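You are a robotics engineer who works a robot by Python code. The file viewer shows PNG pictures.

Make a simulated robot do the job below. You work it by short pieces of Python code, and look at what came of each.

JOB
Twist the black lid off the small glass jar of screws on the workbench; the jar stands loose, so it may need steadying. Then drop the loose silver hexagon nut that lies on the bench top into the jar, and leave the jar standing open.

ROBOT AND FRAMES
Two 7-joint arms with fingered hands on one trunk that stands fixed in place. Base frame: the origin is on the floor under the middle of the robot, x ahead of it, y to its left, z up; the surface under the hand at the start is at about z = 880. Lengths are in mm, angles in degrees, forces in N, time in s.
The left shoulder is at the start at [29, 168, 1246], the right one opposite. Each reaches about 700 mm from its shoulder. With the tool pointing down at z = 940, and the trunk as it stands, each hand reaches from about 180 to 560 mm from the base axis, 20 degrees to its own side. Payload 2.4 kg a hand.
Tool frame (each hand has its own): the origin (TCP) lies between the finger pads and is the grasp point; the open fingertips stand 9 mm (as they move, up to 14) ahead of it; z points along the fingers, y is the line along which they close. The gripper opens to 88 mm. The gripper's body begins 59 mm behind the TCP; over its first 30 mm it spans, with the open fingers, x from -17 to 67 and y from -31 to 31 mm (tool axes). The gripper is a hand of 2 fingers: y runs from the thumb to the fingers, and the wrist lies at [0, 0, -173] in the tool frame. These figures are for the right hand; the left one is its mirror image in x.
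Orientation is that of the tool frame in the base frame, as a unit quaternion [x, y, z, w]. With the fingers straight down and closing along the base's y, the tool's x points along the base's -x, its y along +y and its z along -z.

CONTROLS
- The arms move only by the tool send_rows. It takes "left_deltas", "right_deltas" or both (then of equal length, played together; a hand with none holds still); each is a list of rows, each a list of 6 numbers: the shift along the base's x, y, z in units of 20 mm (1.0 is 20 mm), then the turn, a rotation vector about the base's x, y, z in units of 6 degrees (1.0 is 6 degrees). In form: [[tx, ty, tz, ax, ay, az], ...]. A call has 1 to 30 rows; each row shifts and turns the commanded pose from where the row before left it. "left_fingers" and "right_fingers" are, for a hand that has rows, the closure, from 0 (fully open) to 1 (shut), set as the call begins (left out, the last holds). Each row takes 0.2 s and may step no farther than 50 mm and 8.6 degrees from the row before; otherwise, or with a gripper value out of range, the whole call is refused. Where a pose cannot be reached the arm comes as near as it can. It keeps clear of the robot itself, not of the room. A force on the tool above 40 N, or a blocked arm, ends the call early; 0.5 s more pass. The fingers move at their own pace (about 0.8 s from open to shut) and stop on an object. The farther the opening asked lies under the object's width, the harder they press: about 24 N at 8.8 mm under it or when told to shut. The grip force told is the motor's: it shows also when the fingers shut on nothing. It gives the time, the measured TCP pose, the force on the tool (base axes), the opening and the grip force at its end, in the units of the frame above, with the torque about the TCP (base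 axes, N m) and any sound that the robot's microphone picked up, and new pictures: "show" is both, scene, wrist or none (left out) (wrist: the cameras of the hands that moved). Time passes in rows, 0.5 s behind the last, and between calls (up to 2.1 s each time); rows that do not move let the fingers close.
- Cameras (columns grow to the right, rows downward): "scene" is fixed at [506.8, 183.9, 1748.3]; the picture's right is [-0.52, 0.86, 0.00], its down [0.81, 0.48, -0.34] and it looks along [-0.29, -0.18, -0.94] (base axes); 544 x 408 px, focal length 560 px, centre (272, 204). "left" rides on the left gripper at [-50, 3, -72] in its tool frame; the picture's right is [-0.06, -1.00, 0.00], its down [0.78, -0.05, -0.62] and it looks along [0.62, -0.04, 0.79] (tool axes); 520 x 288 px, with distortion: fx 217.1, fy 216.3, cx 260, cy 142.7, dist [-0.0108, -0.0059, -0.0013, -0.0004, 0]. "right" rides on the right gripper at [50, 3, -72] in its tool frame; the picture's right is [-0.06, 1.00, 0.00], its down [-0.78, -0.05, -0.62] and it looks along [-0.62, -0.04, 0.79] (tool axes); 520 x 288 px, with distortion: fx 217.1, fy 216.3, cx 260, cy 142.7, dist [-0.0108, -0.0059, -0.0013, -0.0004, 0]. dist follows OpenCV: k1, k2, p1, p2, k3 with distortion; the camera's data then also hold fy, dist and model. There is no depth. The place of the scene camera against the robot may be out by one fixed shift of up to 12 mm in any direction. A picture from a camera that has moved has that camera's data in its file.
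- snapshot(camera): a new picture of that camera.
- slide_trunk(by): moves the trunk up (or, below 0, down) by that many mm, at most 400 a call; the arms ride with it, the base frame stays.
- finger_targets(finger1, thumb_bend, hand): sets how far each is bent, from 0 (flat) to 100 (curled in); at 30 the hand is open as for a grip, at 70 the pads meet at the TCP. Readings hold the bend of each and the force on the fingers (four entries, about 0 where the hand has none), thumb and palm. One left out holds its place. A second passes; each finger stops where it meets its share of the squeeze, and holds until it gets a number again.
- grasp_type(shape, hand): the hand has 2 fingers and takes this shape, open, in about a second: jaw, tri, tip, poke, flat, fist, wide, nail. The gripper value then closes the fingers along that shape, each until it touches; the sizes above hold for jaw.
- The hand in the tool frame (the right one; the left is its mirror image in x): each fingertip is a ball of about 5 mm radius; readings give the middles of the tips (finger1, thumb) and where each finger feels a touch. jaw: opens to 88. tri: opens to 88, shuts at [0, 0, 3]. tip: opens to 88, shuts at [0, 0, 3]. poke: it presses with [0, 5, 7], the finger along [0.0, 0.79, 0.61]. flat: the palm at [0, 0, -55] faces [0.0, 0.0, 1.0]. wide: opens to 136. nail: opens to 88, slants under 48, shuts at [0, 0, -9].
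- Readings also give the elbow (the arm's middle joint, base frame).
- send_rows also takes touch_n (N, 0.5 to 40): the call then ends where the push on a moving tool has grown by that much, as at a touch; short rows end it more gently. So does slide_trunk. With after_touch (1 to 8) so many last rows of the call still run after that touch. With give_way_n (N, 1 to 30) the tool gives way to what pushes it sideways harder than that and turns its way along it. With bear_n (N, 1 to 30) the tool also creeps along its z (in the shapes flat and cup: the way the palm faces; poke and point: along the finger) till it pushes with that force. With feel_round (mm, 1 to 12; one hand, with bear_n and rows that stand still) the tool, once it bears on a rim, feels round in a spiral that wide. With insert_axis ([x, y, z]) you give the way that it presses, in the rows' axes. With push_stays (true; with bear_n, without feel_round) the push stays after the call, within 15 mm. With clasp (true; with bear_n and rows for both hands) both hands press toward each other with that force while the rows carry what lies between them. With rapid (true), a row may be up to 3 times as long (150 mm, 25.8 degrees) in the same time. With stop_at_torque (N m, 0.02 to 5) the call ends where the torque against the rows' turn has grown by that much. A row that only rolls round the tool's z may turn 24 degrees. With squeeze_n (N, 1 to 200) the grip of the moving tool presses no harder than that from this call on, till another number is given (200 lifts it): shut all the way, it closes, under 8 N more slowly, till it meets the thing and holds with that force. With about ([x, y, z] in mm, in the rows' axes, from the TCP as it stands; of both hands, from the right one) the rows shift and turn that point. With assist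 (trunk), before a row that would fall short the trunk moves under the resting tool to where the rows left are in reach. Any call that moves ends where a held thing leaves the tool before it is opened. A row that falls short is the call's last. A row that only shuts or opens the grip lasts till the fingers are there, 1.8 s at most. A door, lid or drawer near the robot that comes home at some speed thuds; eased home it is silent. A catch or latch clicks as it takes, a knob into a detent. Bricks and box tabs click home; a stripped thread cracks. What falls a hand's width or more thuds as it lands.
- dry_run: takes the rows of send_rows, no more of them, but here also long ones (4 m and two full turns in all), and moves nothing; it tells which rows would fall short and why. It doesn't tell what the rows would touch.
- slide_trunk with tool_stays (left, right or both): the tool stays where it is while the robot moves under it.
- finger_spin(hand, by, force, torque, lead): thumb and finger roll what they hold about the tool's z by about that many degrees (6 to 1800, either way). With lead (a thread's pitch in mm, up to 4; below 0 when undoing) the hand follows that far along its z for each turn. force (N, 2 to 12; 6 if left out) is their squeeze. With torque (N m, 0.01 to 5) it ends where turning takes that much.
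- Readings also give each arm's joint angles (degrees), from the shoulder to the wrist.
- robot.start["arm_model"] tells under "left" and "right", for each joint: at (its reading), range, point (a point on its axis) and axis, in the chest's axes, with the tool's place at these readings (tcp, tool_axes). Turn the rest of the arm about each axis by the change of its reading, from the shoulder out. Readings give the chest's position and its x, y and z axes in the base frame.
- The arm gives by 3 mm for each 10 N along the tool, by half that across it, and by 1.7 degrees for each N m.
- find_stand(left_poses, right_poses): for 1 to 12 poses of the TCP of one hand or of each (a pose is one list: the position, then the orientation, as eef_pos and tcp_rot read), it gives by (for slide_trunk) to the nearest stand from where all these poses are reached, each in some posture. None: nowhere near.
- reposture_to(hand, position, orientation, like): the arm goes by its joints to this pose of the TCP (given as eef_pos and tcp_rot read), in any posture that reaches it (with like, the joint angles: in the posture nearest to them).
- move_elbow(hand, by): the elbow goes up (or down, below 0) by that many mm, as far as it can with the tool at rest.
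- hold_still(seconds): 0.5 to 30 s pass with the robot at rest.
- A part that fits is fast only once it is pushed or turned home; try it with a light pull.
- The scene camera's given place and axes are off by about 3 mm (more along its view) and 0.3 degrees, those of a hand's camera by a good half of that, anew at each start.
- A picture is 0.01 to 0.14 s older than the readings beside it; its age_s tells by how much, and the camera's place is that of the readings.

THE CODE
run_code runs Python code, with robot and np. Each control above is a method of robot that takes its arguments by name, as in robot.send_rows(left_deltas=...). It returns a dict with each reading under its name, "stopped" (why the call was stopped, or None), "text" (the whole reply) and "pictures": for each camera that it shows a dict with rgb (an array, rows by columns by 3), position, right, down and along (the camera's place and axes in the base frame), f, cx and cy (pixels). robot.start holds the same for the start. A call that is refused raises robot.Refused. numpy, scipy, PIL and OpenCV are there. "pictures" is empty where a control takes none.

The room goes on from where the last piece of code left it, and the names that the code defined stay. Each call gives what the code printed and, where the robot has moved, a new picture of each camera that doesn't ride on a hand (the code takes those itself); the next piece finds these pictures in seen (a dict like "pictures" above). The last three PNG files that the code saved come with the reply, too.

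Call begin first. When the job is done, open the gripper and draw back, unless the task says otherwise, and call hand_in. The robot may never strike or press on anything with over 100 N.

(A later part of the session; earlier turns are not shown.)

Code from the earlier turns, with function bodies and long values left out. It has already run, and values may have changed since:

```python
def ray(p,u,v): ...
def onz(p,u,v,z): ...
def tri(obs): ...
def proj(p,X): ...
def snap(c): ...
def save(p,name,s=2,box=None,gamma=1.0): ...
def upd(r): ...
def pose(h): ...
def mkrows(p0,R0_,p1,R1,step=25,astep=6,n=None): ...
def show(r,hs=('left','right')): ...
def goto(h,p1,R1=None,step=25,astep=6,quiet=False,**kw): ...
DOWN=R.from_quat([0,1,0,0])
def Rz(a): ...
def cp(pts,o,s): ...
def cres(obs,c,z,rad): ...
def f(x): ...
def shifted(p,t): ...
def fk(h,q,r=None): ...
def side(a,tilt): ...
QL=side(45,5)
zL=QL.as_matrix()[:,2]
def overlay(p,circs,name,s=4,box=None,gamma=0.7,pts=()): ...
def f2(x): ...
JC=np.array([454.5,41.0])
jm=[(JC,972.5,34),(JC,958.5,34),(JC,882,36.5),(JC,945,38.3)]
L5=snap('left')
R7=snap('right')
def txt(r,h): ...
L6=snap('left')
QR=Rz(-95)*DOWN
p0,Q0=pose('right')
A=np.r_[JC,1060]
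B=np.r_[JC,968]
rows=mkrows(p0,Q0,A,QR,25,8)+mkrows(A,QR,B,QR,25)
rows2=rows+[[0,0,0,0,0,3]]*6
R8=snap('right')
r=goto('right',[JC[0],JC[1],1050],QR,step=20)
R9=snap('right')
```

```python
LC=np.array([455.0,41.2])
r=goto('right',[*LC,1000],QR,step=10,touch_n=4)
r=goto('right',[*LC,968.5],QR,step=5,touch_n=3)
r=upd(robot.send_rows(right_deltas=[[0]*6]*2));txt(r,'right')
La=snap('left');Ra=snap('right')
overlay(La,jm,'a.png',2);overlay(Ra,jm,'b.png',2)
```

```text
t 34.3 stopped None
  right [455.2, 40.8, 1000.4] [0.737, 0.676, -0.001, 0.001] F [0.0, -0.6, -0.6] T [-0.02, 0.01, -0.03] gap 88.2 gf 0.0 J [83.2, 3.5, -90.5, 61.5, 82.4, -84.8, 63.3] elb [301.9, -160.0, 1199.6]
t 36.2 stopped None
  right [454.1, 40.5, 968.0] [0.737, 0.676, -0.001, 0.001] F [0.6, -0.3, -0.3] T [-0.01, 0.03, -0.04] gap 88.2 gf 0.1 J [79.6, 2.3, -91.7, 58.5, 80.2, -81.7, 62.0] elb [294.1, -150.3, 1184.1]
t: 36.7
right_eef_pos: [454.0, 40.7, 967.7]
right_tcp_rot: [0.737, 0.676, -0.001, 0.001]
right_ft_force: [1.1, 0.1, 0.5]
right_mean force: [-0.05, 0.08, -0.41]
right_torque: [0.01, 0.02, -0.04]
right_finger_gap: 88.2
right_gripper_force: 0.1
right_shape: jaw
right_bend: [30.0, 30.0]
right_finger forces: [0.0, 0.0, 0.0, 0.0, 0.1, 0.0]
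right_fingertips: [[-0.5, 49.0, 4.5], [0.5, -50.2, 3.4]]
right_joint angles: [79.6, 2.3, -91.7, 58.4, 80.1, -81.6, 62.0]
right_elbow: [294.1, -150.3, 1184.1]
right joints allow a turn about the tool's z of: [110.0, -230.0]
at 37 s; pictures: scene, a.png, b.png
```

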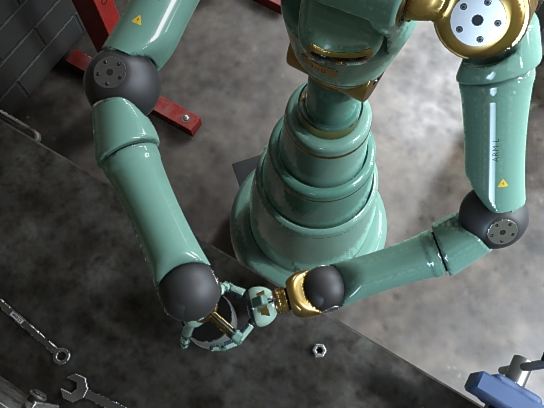

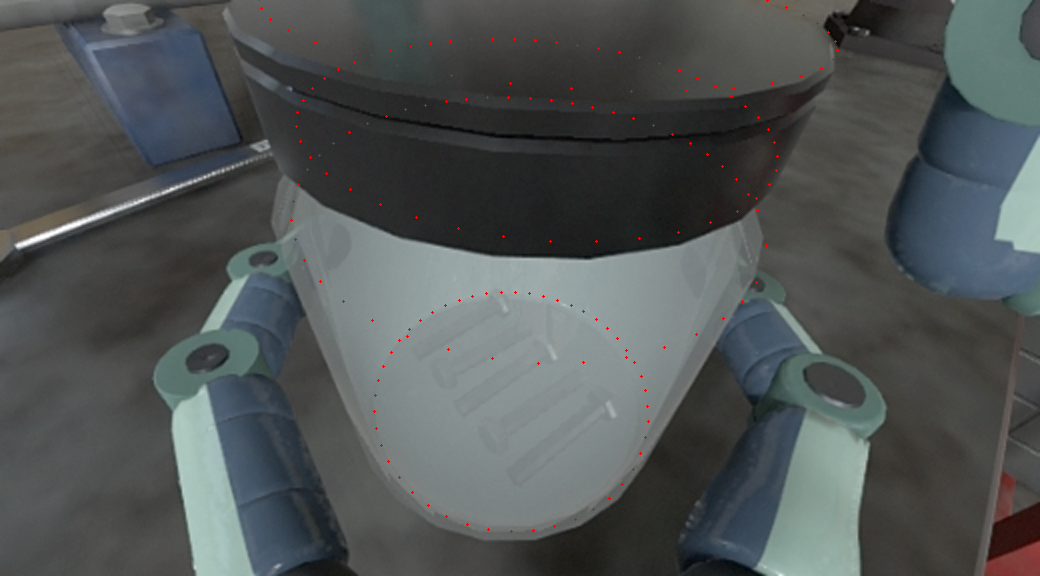

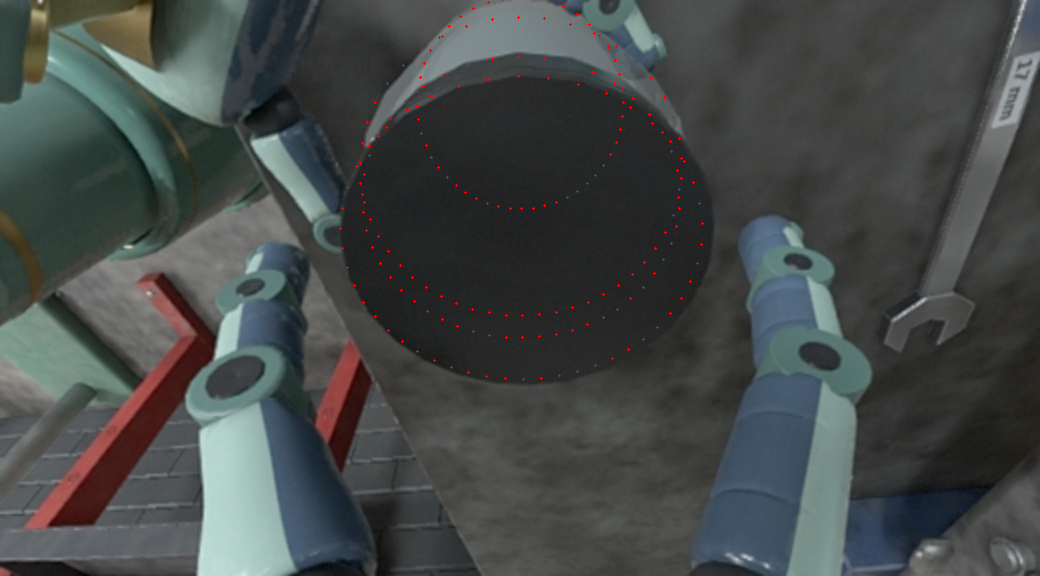

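```python
Z=[[0]*6]
r=upd(robot.send_rows(right_deltas=[[1.2/20,0.3/20,0.6/20,0,0,0]]+Z))
r=upd(robot.send_rows(right_deltas=Z*6,right_fingers=1.0,squeeze_n=7));txt(r,'right');print(r['left_ft_force'])
r=upd(robot.send_rows(right_deltas=Z*5,right_fingers=1.0,squeeze_n=200));print(r['text'])
Lb=snap('left');Rb=snap('right')
save(Lb,'a.png',2,None,0.7);save(Rb,'b.png',2,None,0.7)
```

```text
t: 39.2
right_eef_pos: [455.8, 42.3, 969.0]
right_tcp_rot: [0.737, 0.676, -0.001, 0.001]
right_ft_force: [0.5, 0.1, 1.2]
right_mean force: [0.51, 0.14, -0.03]
right_torque: [0.02, 0.02, 0.07]
right_finger_gap: 69.7
right_gripper_force: 6.8
right_shape: jaw
right_bend: [39.0, 39.0]
right_finger forces: [6.0, 0.1, 0.0, 0.0, 5.4, 0.0]
right_fingertips: [[0.0, 40.4, 3.9], [-0.5, -39.0, 3.5]]
right_touch: [[-0.8, 37.0, 2.6], [1.0, -35.4, 3.2]]
right_joint angles: [79.6, 2.0, -91.6, 58.0, 80.2, -81.7, 61.6]
right_elbow: [293.2, -149.5, 1185.7]
right joints allow a turn about the tool's z of: [110.0, -230.0]
[-0.6, -0.7, 1.0]
t: 40.3
left_eef_pos: [454.0, 42.2, 925.8]
left_tcp_rot: [0.286, 0.683, -0.259, 0.621]
left_ft_force: [1.0, 0.9, 0.0]
left_mean force: [0.49, 0.64, -0.05]
left_torque: [0.02, 0.0, -0.27]
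left_finger_gap: 65.1
left_gripper_force: 23.9
left_shape: jaw
left_bend: [39.0, 41.0]
left_finger forces: [25.4, 0.0, 0.0, 0.0, 23.8, 0.0]
left_fingertips: [[0.1, 39.4, 4.5], [-0.2, -39.2, 3.9]]
left_touch: [[-0.1, 37.6, 3.0], [0.4, -35.8, 4.5]]
left_joint angles: [31.6, 36.6, -65.0, 83.7, -139.6, -14.5, -85.9]
left_elbow: [152.5, 312.0, 1051.1]
right_eef_pos: [455.4, 42.4, 968.8]
right_tcp_rot: [0.734, 0.679, -0.002, 0.001]
right_ft_force: [-1.3, -0.6, -0.1]
right_mean force: [-0.26, -0.37, 0.04]
right_torque: [-0.03, 0.02, 0.3]
right_finger_gap: 63.0
right_gripper_force: 23.6
right_shape: jaw
right_bend: [40.0, 44.0]
right_finger forces: [22.6, 0.0, 0.0, 0.0, 24.0, 0.0]
right_fingertips: [[0.2, 38.0, 4.2], [0.5, -38.0, 2.5]]
right_touch: [[-1.1, 37.5, 4.7], [0.7, -36.3, 2.1]]
right_joint angles: [79.6, 2.1, -91.7, 58.2, 80.2, -81.6, 61.3]
right_elbow: [293.2, -149.5, 1185.7]
right joints allow a turn about the tool's z of: [110.0, -230.0]
trunk travel left (down, up): [-475.0, 375.0]
chest position: [12.5, 1.6, 1244.9]
chest axes: [[0.9992, 0.0, -0.0408], [0.0, 1.0, -0.0008], [0.0408, 0.0008, 0.9992]]
at 40 s; pictures: scene, a.png, b.png
```

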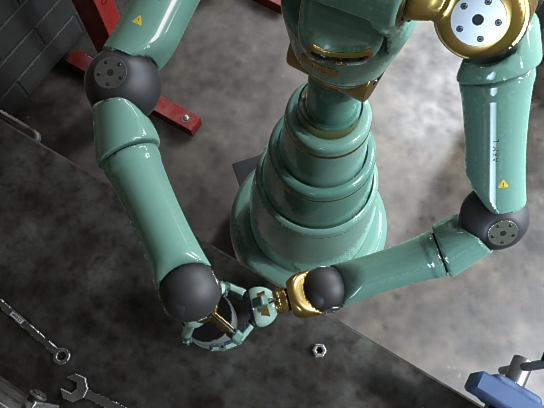

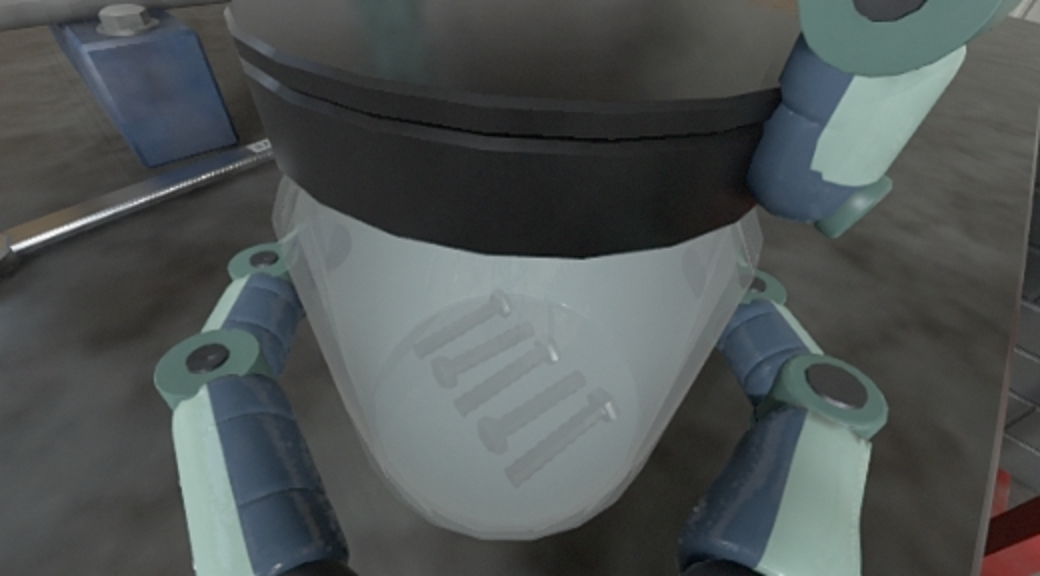

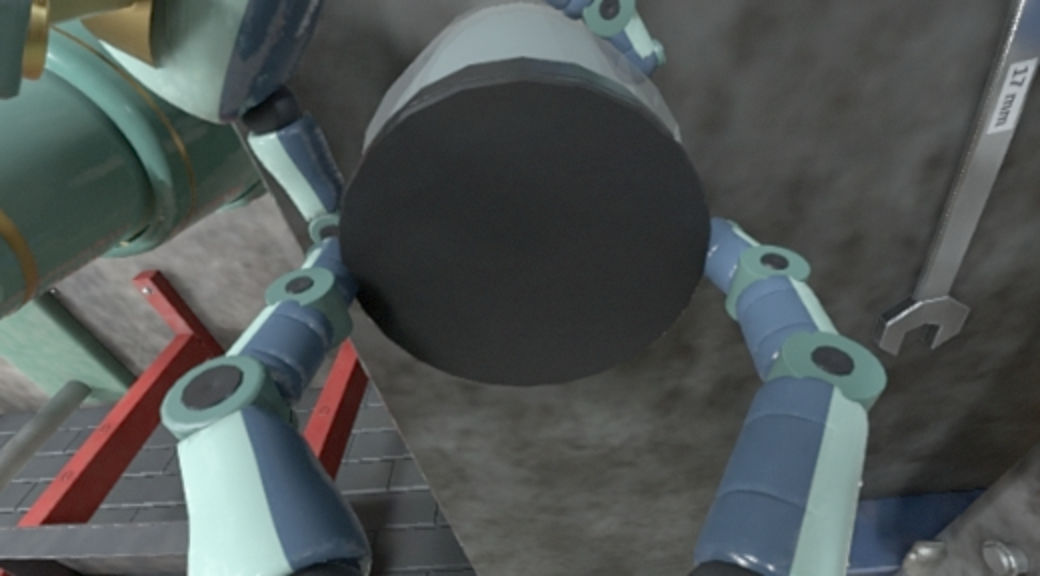

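```python
def yaw(h='right'):
    return np.degrees((pose(h)[1]*DOWN.inv()).as_rotvec()[2])
def brief(r):
    extra=[l for l in r['text'].split('\n') if not l.startswith(('left','right','trunk','chest','t:'))]
    print(f"t{r['t']} yaw {yaw():.1f} R",r['right_eef_pos'],'F',r['right_ft_force'],'T',r['right_torque'],'gap',r['right_finger_gap'],'| L F',r['left_ft_force'],'T',r['left_torque'],r['left_finger_gap'],r['stopped'],extra)
for i in range(5):
    r=upd(robot.send_rows(right_deltas=[[0,0,0,0,0,0.5]]*2));brief(r)
    if r['stopped']: break
Lc=snap('left');Rc=snap('right')
save(Lc,'a.png',2,None,0.7);save(Rc,'b.png',2,None,0.7)
```

```text
t41.1 yaw -89.0 R [456.1, 42.1, 969.0] F [-0.9, 0.4, -0.6] T [-0.02, -0.01, -0.28] gap 62.6 | L F [1.2, -0.9, -0.2] T [-0.02, 0.07, 0.25] 65.0 None []
t41.7 yaw -84.0 R [456.1, 42.5, 969.0] F [-0.7, 0.7, 0.1] T [-0.03, 0.01, -0.47] gap 61.9 | L F [-0.3, -1.0, 1.1] T [0.03, -0.01, 0.46] 65.0 None []
t42.3 yaw -78.1 R [456.0, 42.4, 968.9] F [0.0, 0.9, -0.1] T [0.0, -0.05, -0.51] gap 61.3 | L F [-0.3, -0.7, 1.0] T [-0.02, 0.0, 0.48] 65.0 None []
t43.2 yaw -71.6 R [456.0, 42.4, 969.0] F [0.1, 0.2, 0.0] T [-0.02, -0.05, -0.38] gap 61.2 | L F [2.0, -0.8, 1.2] T [0.0, -0.01, 0.36] 65.0 None []
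t43.8 yaw -65.7 R [456.1, 42.0, 969.0] F [-0.3, 0.3, -0.7] T [0.02, -0.07, -0.26] gap 61.4 | L F [0.7, 0.2, 1.7] T [0.0, 0.02, 0.28] 65.0 None []
at 44 s; pictures: scene, a.png, b.png
```

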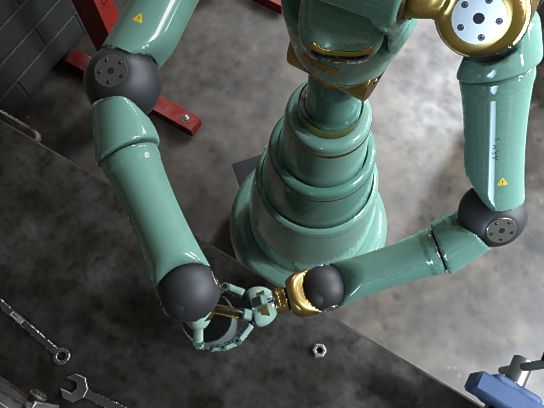

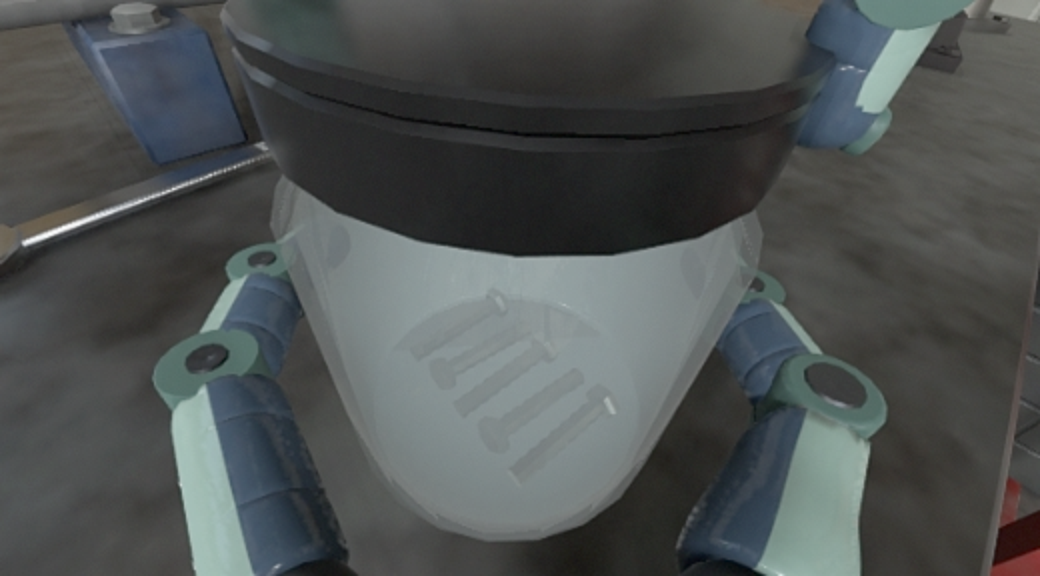

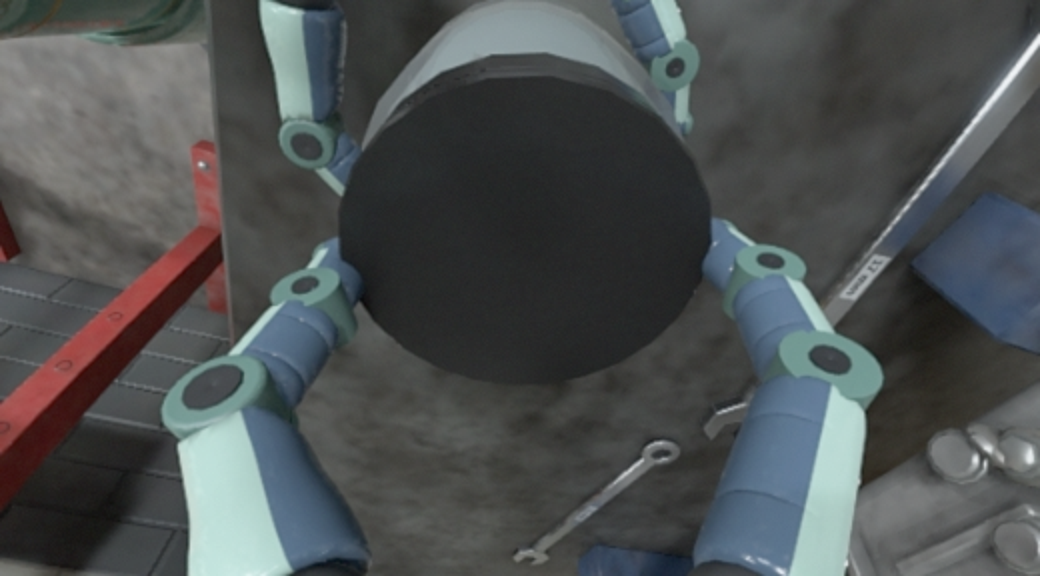

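```python
for i in range(4):
    r=upd(robot.send_rows(right_deltas=[[0,0,0.05/20,0,0,1]]*3,stop_at_torque=0.6));brief(r)
    if r['stopped']: break
Lc=snap('left');Rc=snap('right')
save(Lc,'a.png',2,None,0.7);save(Rc,'b.png',2,None,0.7)
```

```text
t44.7 yaw -47.0 R [456.1, 41.9, 969.3] F [-1.1, 0.0, -0.4] T [0.04, -0.01, -0.04] gap 61.2 | L F [0.4, 1.4, 1.2] T [0.03, -0.03, 0.07] 65.0 None []
t46.2 yaw -29.2 R [455.1, 41.3, 969.4] F [0.8, 0.5, 0.0] T [0.04, -0.01, 0.02] gap 61.2 | L F [-0.3, 0.6, 0.7] T [0.0, 0.02, 0.04] 65.0 None []
t47.3 yaw -10.8 R [455.0, 41.3, 969.6] F [1.2, 1.1, 0.5] T [0.03, -0.02, -0.06] gap 61.2 | L F [-0.4, -0.8, 0.6] T [0.02, -0.01, 0.08] 65.0 None []
t48.3 yaw 6.8 R [455.6, 41.3, 970.4] F [2.4, 1.2, -0.2] T [-0.02, -0.02, -0.06] gap 61.2 | L F [-1.5, -1.1, 1.9] T [0.03, -0.02, 0.06] 65.2 None []
at 48 s; pictures: scene, a.png, b.png
```

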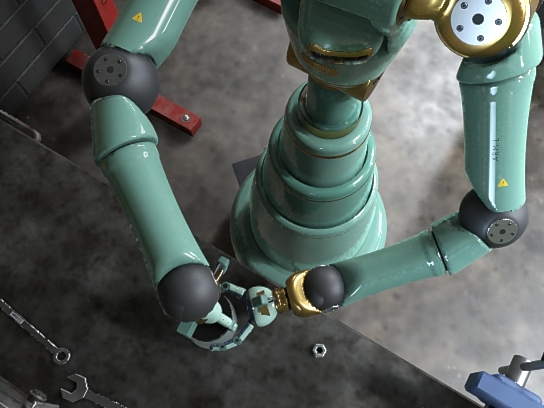

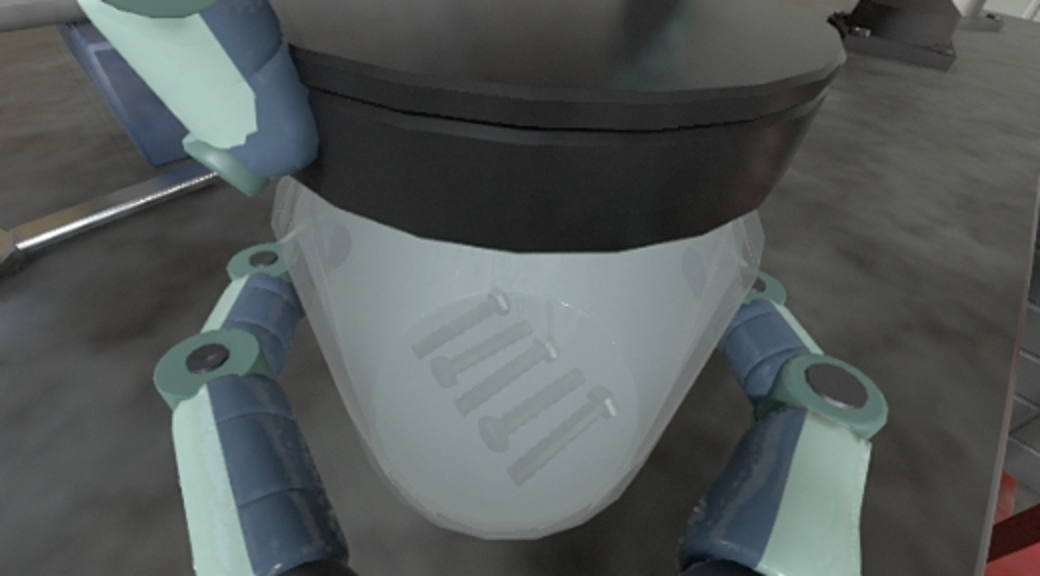

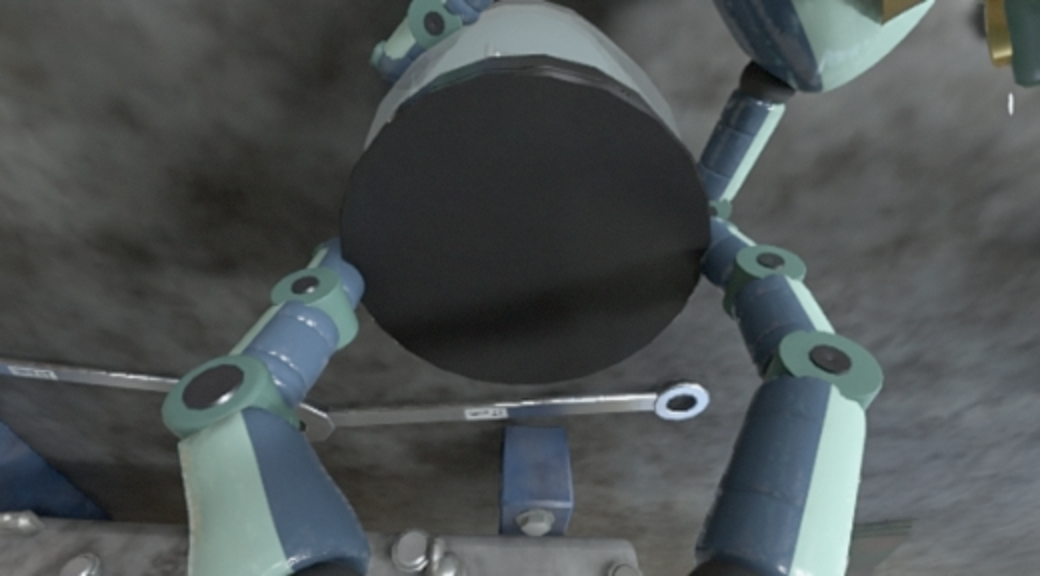

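```python
def regrip(z,sq=12):
    r=upd(robot.send_rows(right_deltas=Z*3,right_fingers=0.03));brief(r)
    r=goto('right',[455.5,41.7,z],Rz(-95)*DOWN,astep=8,quiet=True);brief(r)
    r=upd(robot.send_rows(right_deltas=Z*5,right_fingers=1.0,squeeze_n=sq));brief(r);print(r.get('right_touch'))
    return r
def stroke(n=3,rise=0.3):
    for i in range(n):
        r=upd(robot.send_rows(right_deltas=[[0,0,rise/5/20,0,0,34/6/5]]*5,stop_at_torque=0.4));brief(r)
        if r['stopped']: break
    return r
regrip(969.7);stroke()
Lc=snap('left');Rc=snap('right')
save(Lc,'a.png',2,None,0.7);save(Rc,'b.png',2,None,0.7)
r=upd(robot.send_rows(right_deltas=[[0,0,0.5/20,0,0,0]]*4+Z*2,touch_n=3));brief(r)
save(snap('left'),'c.png',2,None,0.7)
```

```text
t49.6 yaw 6.8 R [455.5, 41.7, 970.5] F [-0.6, -0.3, 0.1] T [-0.01, -0.02, 0.0] gap 85.2 | L F [0.8, -0.2, 0.7] T [0.0, -0.04, 0.01] 65.3 None []
t52.7 yaw -94.6 R [456.3, 41.5, 969.5] F [-0.2, 0.3, 0.8] T [0.0, 0.03, -0.02] gap 85.3 | L F [-0.6, 0.7, 0.3] T [0.02, -0.03, 0.03] 65.3 None []
t54.6 yaw -94.6 R [455.9, 41.1, 969.5] F [-0.2, 0.0, -0.8] T [0.02, -0.03, -0.06] gap 66.8 | L F [-1.2, -0.4, 0.3] T [-0.01, 0.0, 0.0] 65.3 None []
[[1.6, 36.4, 4.2], [-0.3, -36.2, 1.5]]
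t56.0 yaw -60.7 R [456.0, 41.2, 969.8] F [2.4, -0.1, -0.4] T [0.01, -0.02, -0.06] gap 66.8 | L F [-1.1, -0.1, 0.3] T [0.0, -0.05, 0.09] 65.3 None []
t57.3 yaw -26.7 R [455.7, 41.8, 968.8] F [2.2, 0.7, -0.2] T [0.04, 0.01, -0.02] gap 66.6 | L F [-2.1, 0.0, 0.4] T [0.02, -0.02, 0.05] 65.0 None []
t58.6 yaw 7.2 R [455.7, 42.3, 969.3] F [1.6, 1.0, -0.1] T [0.02, 0.0, -0.07] gap 66.9 | L F [-2.1, -0.2, -0.4] T [-0.03, -0.03, 0.06] 65.0 None []
t59.9 yaw 7.1 R [454.9, 41.4, 972.3] F [1.8, 1.4, -2.6] T [0.06, 0.0, -0.05] gap 66.9 | L F [-1.7, -1.2, 0.7] T [0.02, -0.09, 0.08] 65.0 None []
at 60 s; pictures: scene, a.png, b.png, c.png
```

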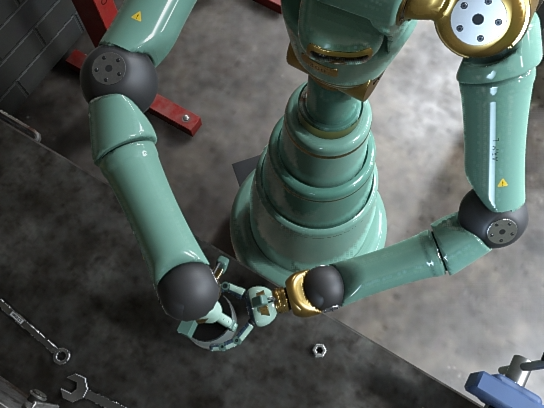

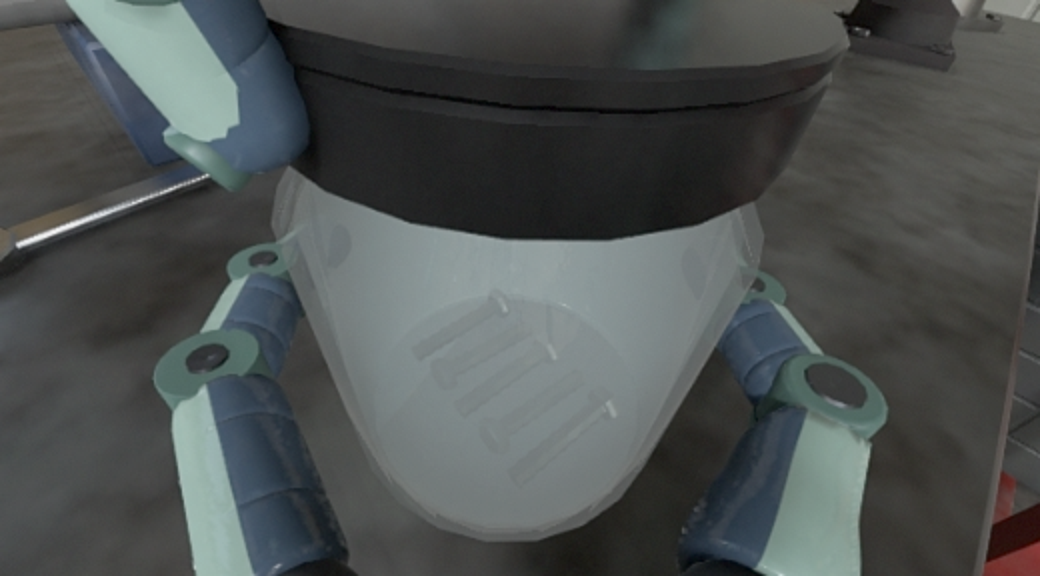

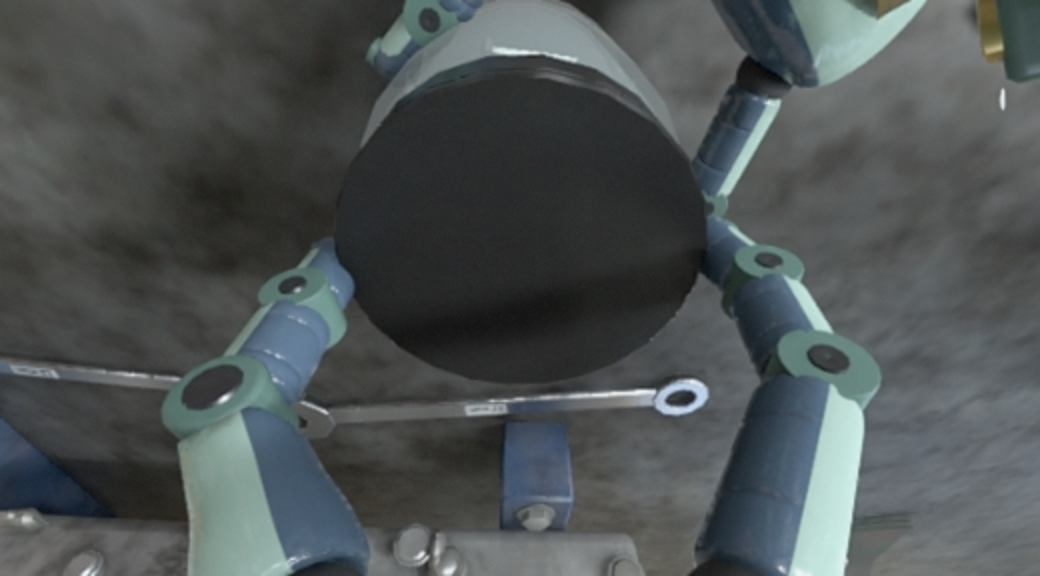

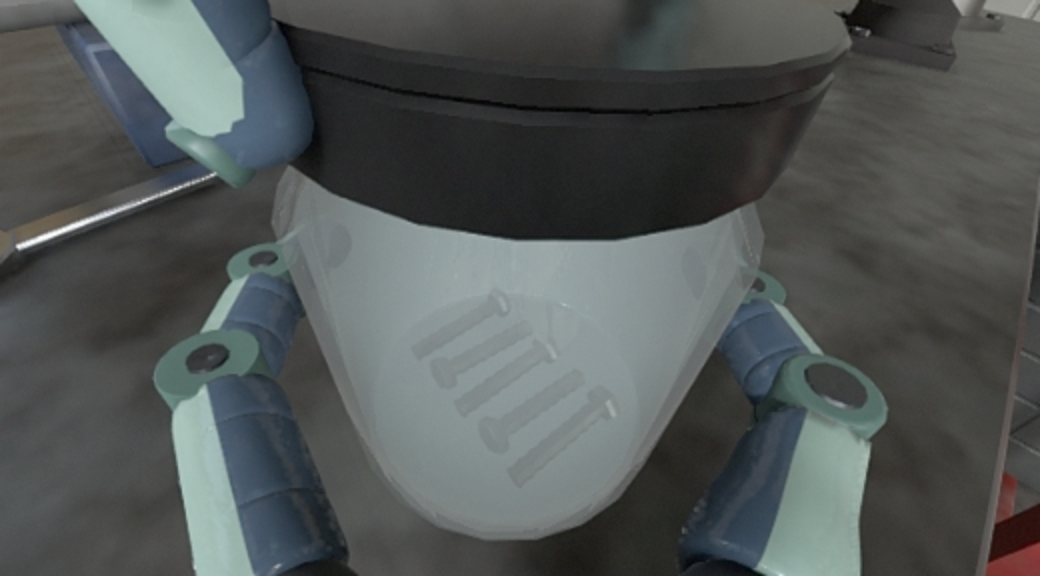

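```python
r=upd(robot.send_rows(right_deltas=[[0,0,-0.9/20,0,0,0]]*2));brief(r)
regrip(970.8);stroke(rise=0.45)
Lc=snap('left')
save(Lc,'a.png',2,None,0.7)
r=upd(robot.send_rows(right_deltas=[[0,0,0.5/20,0,0,0]]*4+Z*3,touch_n=3));brief(r);print(r.get('right_mean force'),r.get('left_mean force'))
save(snap('left'),'c.png',2,None,0.7)
```

```text
t60.5 yaw 7.2 R [454.9, 41.6, 971.9] F [0.8, 1.8, -1.7] T [0.01, 0.05, -0.04] gap 66.9 | L F [-0.3, -1.2, 0.2] T [0.03, 0.0, 0.07] 65.0 None []
t61.8 yaw 7.3 R [454.7, 41.4, 972.4] F [0.5, 0.5, 0.1] T [-0.01, 0.0, 0.01] gap 87.1 | L F [0.5, 0.9, 0.1] T [-0.01, -0.01, -0.02] 65.0 None []
t64.8 yaw -95.4 R [456.4, 41.7, 969.5] F [1.1, 0.4, -0.1] T [-0.01, 0.01, 0.0] gap 87.0 | L F [0.6, 0.1, -0.5] T [0.0, 0.01, 0.02] 65.0 None []
t66.8 yaw -95.3 R [456.4, 41.7, 969.5] F [-0.6, -0.7, 1.2] T [0.05, 0.02, 0.02] gap 62.1 | L F [-0.2, -0.6, 0.1] T [-0.02, -0.01, 0.0] 65.0 None []
[[-0.6, 33.6, 4.5], [0.5, -34.4, 2.3]]
t68.2 yaw -61.2 R [457.4, 41.1, 970.6] F [1.9, -0.7, -0.3] T [-0.02, -0.03, -0.07] gap 61.6 | L F [-0.9, 0.1, 0.9] T [0.02, 0.04, 0.05] 65.0 None []
t69.5 yaw -27.1 R [457.3, 41.3, 971.0] F [1.4, 1.3, 0.4] T [-0.01, 0.03, -0.06] gap 61.6 | L F [-0.1, -1.5, 0.2] T [0.01, -0.01, 0.02] 65.0 None []
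t70.8 yaw 6.8 R [456.6, 42.1, 971.3] F [0.7, 1.8, -0.5] T [0.0, -0.02, -0.02] gap 61.6 | L F [0.5, -1.4, -0.6] T [0.0, -0.02, -0.04] 65.0 None []
t72.3 yaw 6.5 R [456.8, 41.1, 973.0] F [0.5, 0.9, 0.3] T [0.02, -0.04, 0.02] gap 61.5 | L F [1.1, 0.1, 0.0] T [0.02, 0.01, 0.0] 65.0 None []
[0.09, 0.38, -0.33] [0.12, -0.64, -0.2]
at 72 s; pictures: scene, a.png, c.png
```

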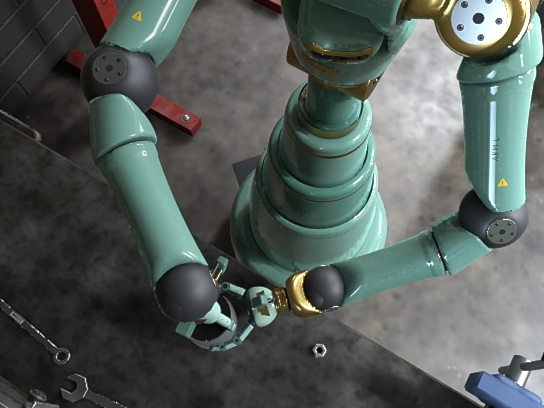

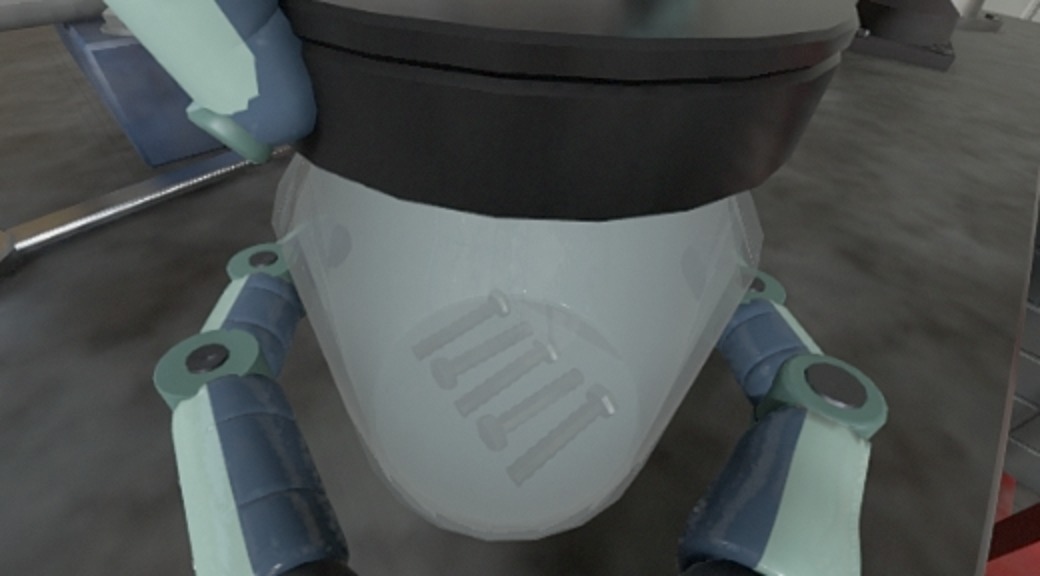

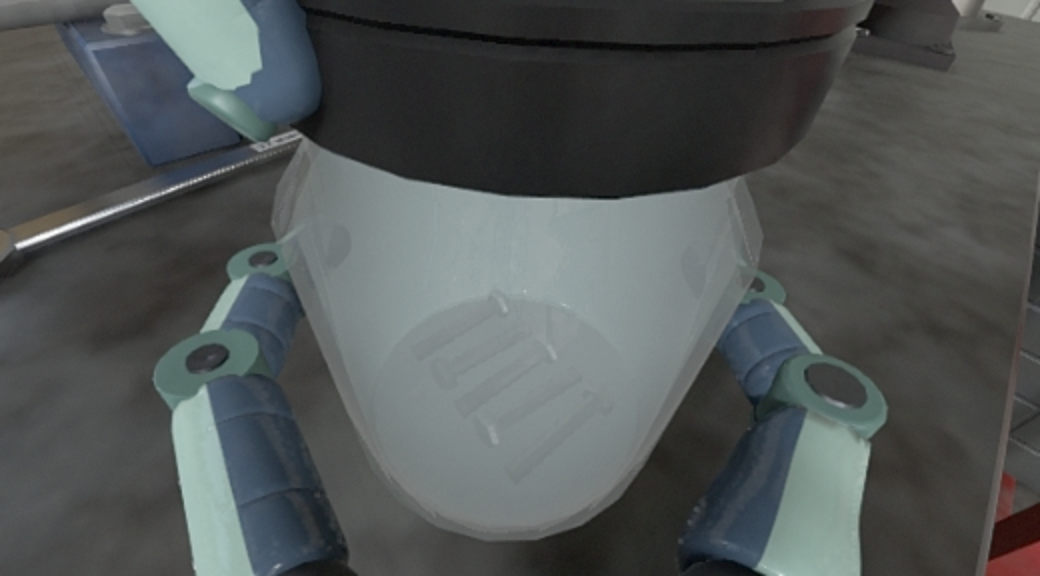

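```python
r=upd(robot.send_rows(right_deltas=[[0,0,2/20,0,0,0]]*8,touch_n=3));brief(r)
save(snap('left'),'a.png',2,None,0.7)
if not r['stopped']:
    r=upd(robot.send_rows(right_deltas=[[0,0,6/20,0,0,0]]*6,touch_n=3));brief(r)
save(snap('left'),'b.png',2,None,0.7);save(snap('right'),'c.png',2,None,0.7)
```

```text
t75.1 yaw 6.5 R [456.8, 41.0, 988.2] F [0.0, -0.2, 0.1] T [0.03, 0.0, 0.0] gap 60.7 | L F [0.6, -0.3, 0.5] T [-0.02, -0.02, 0.0] 65.5 None []
t76.9 yaw 6.5 R [456.2, 40.3, 1023.7] F [0.2, 0.6, -0.5] T [0.02, 0.04, 0.0] gap 60.7 | L F [0.1, -0.9, 0.0] T [0.01, -0.01, -0.01] 65.5 None []
at 77 s; pictures: scene, a.png, b.png, c.png
```

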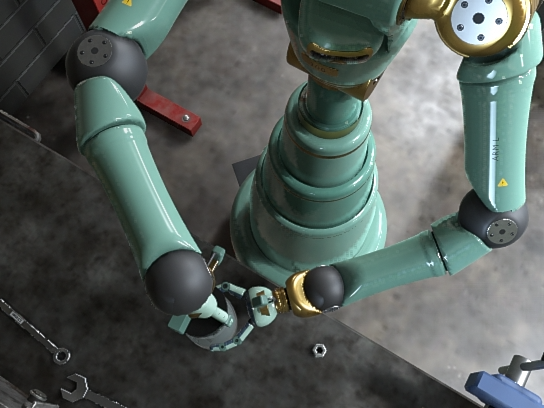

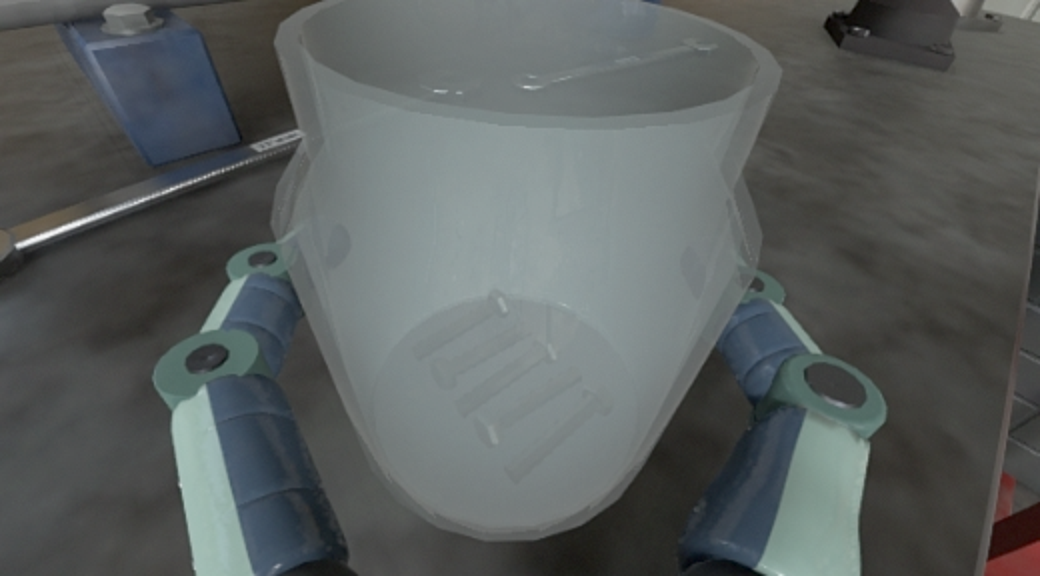

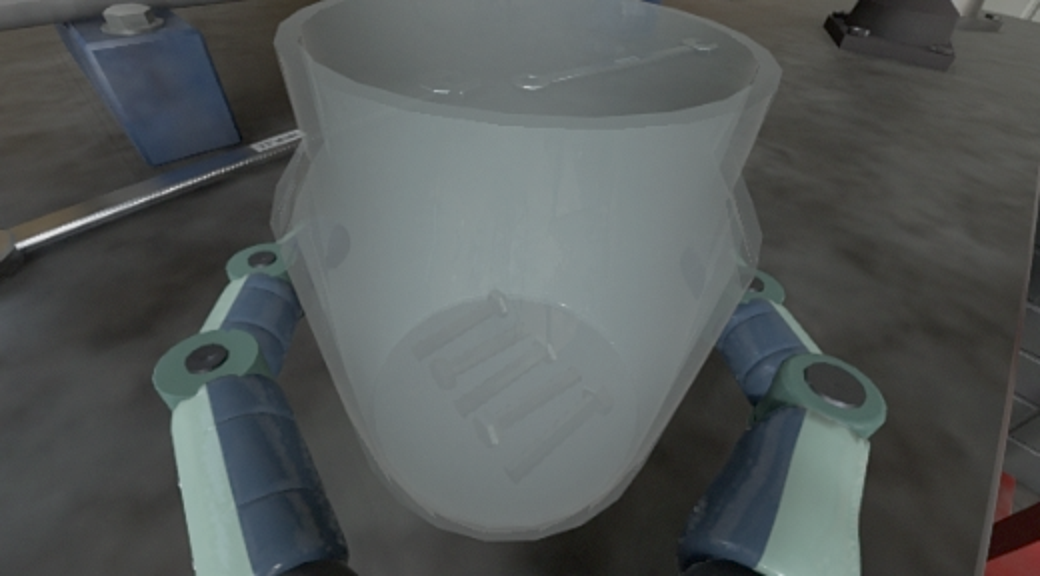

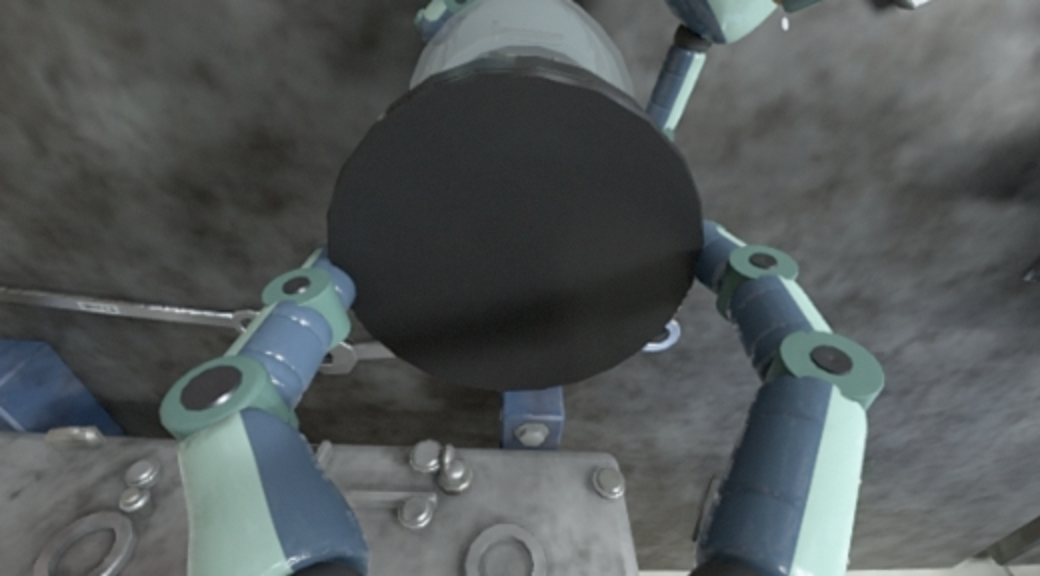

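```python
r=goto('right',[440,-110,1023],DOWN,step=15)
r=goto('right',[440,-110,915],DOWN,step=12)
save(snap('right'),'a.png',2,None,0.7)
r=upd(robot.send_rows(right_deltas=[[0,0,-1.5/20,0,0,0]]*22,touch_n=2.5));brief(r);txt(r,'right')
save(snap('right'),'b.png',2,None,0.7)
```

```text
t 79.6 stopped None
  right [439.5, -111.0, 1023.9] [-0.004, 1.0, -0.002, 0.001] F [-0.2, 0.6, -0.1] T [0.0, 0.03, -0.01] gap 60.9 gf 12.0 J [87.0, 33.8, -92.9, 87.8, 85.7, -84.1, -36.2] elb [268.1, -293.3, 1226.0]
t 82.6 stopped None
  right [441.7, -109.1, 914.5] [0.0, 1.0, 0.003, 0.0] F [-0.6, -0.5, -0.7] T [0.02, -0.04, -0.02] gap 61.0 gf 11.7 J [74.3, 28.9, -95.8, 76.6, 77.6, -72.3, -39.5] elb [266.4, -277.1, 1167.4]
t86.7 yaw 0.0 R [440.7, -107.6, 891.2] F [0.2, 1.7, 0.9] T [0.05, 0.02, 0.01] gap 61.0 | L F [0.9, 0.2, 0.0] T [0.0, -0.02, -0.02] 65.5 stopped in row 18 (right hand): the force on the tool changed by as much as was asked; the commanded pose now lies on the row's line, as far along as the tool got ["stopped in row 18 (right hand): the force on the tool changed by as much as was asked; the commanded pose now lies on the row's line, as far along as the tool got"]
t: 86.7
right_eef_pos: [440.7, -107.6, 891.2]
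right_tcp_rot: [0.0, 1.0, 0.003, 0.0]
right_ft_force: [0.2, 1.7, 0.9]
right_torque: [0.05, 0.02, 0.01]
right_finger_gap: 61.0
right_gripper_force: 11.7
right_shape: jaw
right_bend: [43.0, 42.0]
right_finger forces: [11.8, 0.0, 0.1, 0.0, 11.3, 0.1]
right_fingertips: [[0.8, 34.7, 4.3], [-0.6, -38.1, 3.2]]
right_touch: [[-0.3, 32.3, 4.5], [0.0, -34.8, 0.0]]
right_joint angles: [73.1, 27.2, -98.4, 73.1, 78.1, -68.7, -40.7]
right_elbow: [263.8, -267.7, 1158.3]
right joints allow a turn about the tool's z of: [220.0, -130.0]
stopped in row 18 (right hand): the force on the tool changed by as much as was asked; the commanded pose now lies on the row's line, as far along as the tool got
at 87 s; pictures: scene, a.png, b.png
```

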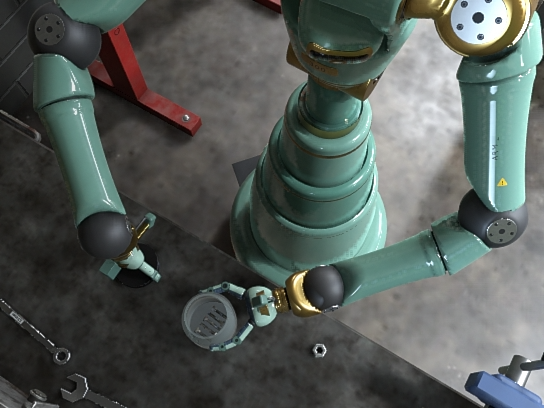

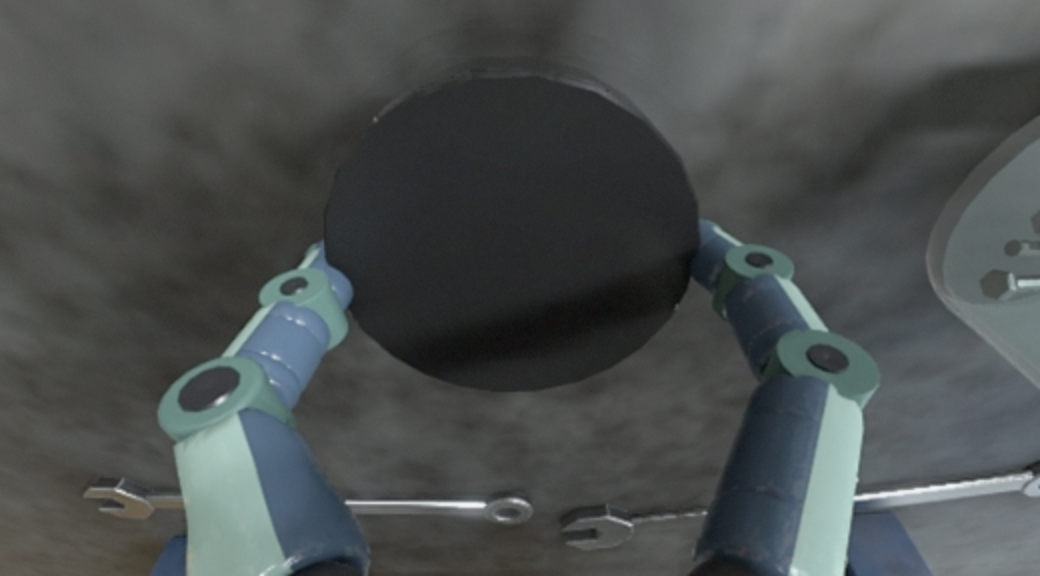

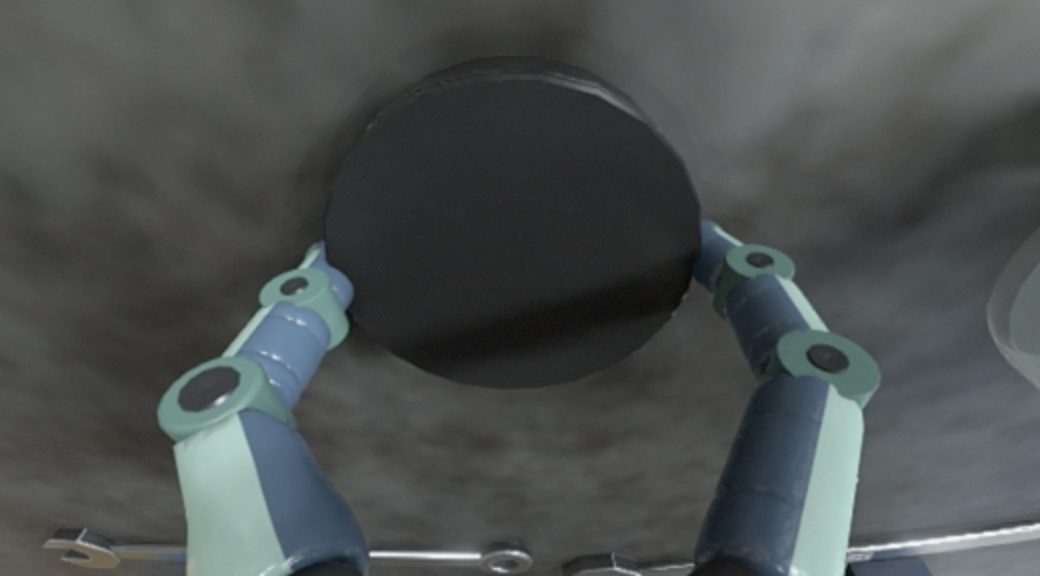

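```python
r=upd(robot.send_rows(right_deltas=Z*4,right_fingers=0.05));brief(r)
r=upd(robot.send_rows(right_deltas=[[0,0,4/20,0,0,0]]*6));brief(r)
r=goto('right',[400,-100,1040],DOWN,step=20)
r=upd(robot.send_rows(left_deltas=Z*5,left_fingers=0.0));show(r,('left',))
save(snap('left'),'a.png',2,None,0.7)
pL,_=pose('left')
r=goto('left',pL-75*zL,QL,step=6,touch_n=4)
save(snap('left'),'b.png',2,None,0.7)
save(snap('right'),'c.png',2,None,0.7)
```

```text
t88.4 yaw 0.0 R [440.9, -107.8, 890.8] F [0.0, 0.1, -0.4] T [-0.01, -0.01, 0.02] gap 83.9 | L F [0.1, 0.1, 0.1] T [0.02, 0.01, 0.0] 65.5 None []
t90.1 yaw 0.0 R [443.3, -108.8, 914.9] F [-0.6, 0.3, -0.3] T [0.04, -0.01, -0.01] gap 83.9 | L F [-0.1, 1.0, -0.4] T [-0.03, 0.0, 0.02] 65.5 None []
t 92.0 stopped None
  right [398.1, -99.4, 1040.1] [0.0, 1.0, 0.003, 0.0] F [-0.1, -0.1, 0.5] T [0.04, 0.01, 0.0] gap 83.9 gf 0.2 J [88.4, 37.7, -92.0, 101.4, 86.1, -86.1, -26.1] elb [259.9, -309.9, 1234.0]
t 93.9 stopped None
  left [454.2, 40.7, 927.1] [0.284, 0.684, -0.257, 0.621] F [-0.7, 0.0, 0.6] T [0.03, 0.0, 0.01] gap 87.9 gf 0.0 J [31.1, 35.8, -64.9, 82.4, -139.7, -15.1, -86.3] elb [155.7, 306.6, 1048.2]
t 97.3 stopped None
  left [401.3, 94.0, 933.0] [0.282, 0.682, -0.258, 0.624] F [0.5, 0.5, 0.0] T [0.0, 0.01, -0.01] gap 87.9 gf 0.0 J [21.2, 49.1, -61.0, 95.3, -137.8, -19.0, -88.5] elb [105.2, 357.3, 1072.0]
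at 97 s; pictures: scene, a.png, b.png, c.png
```

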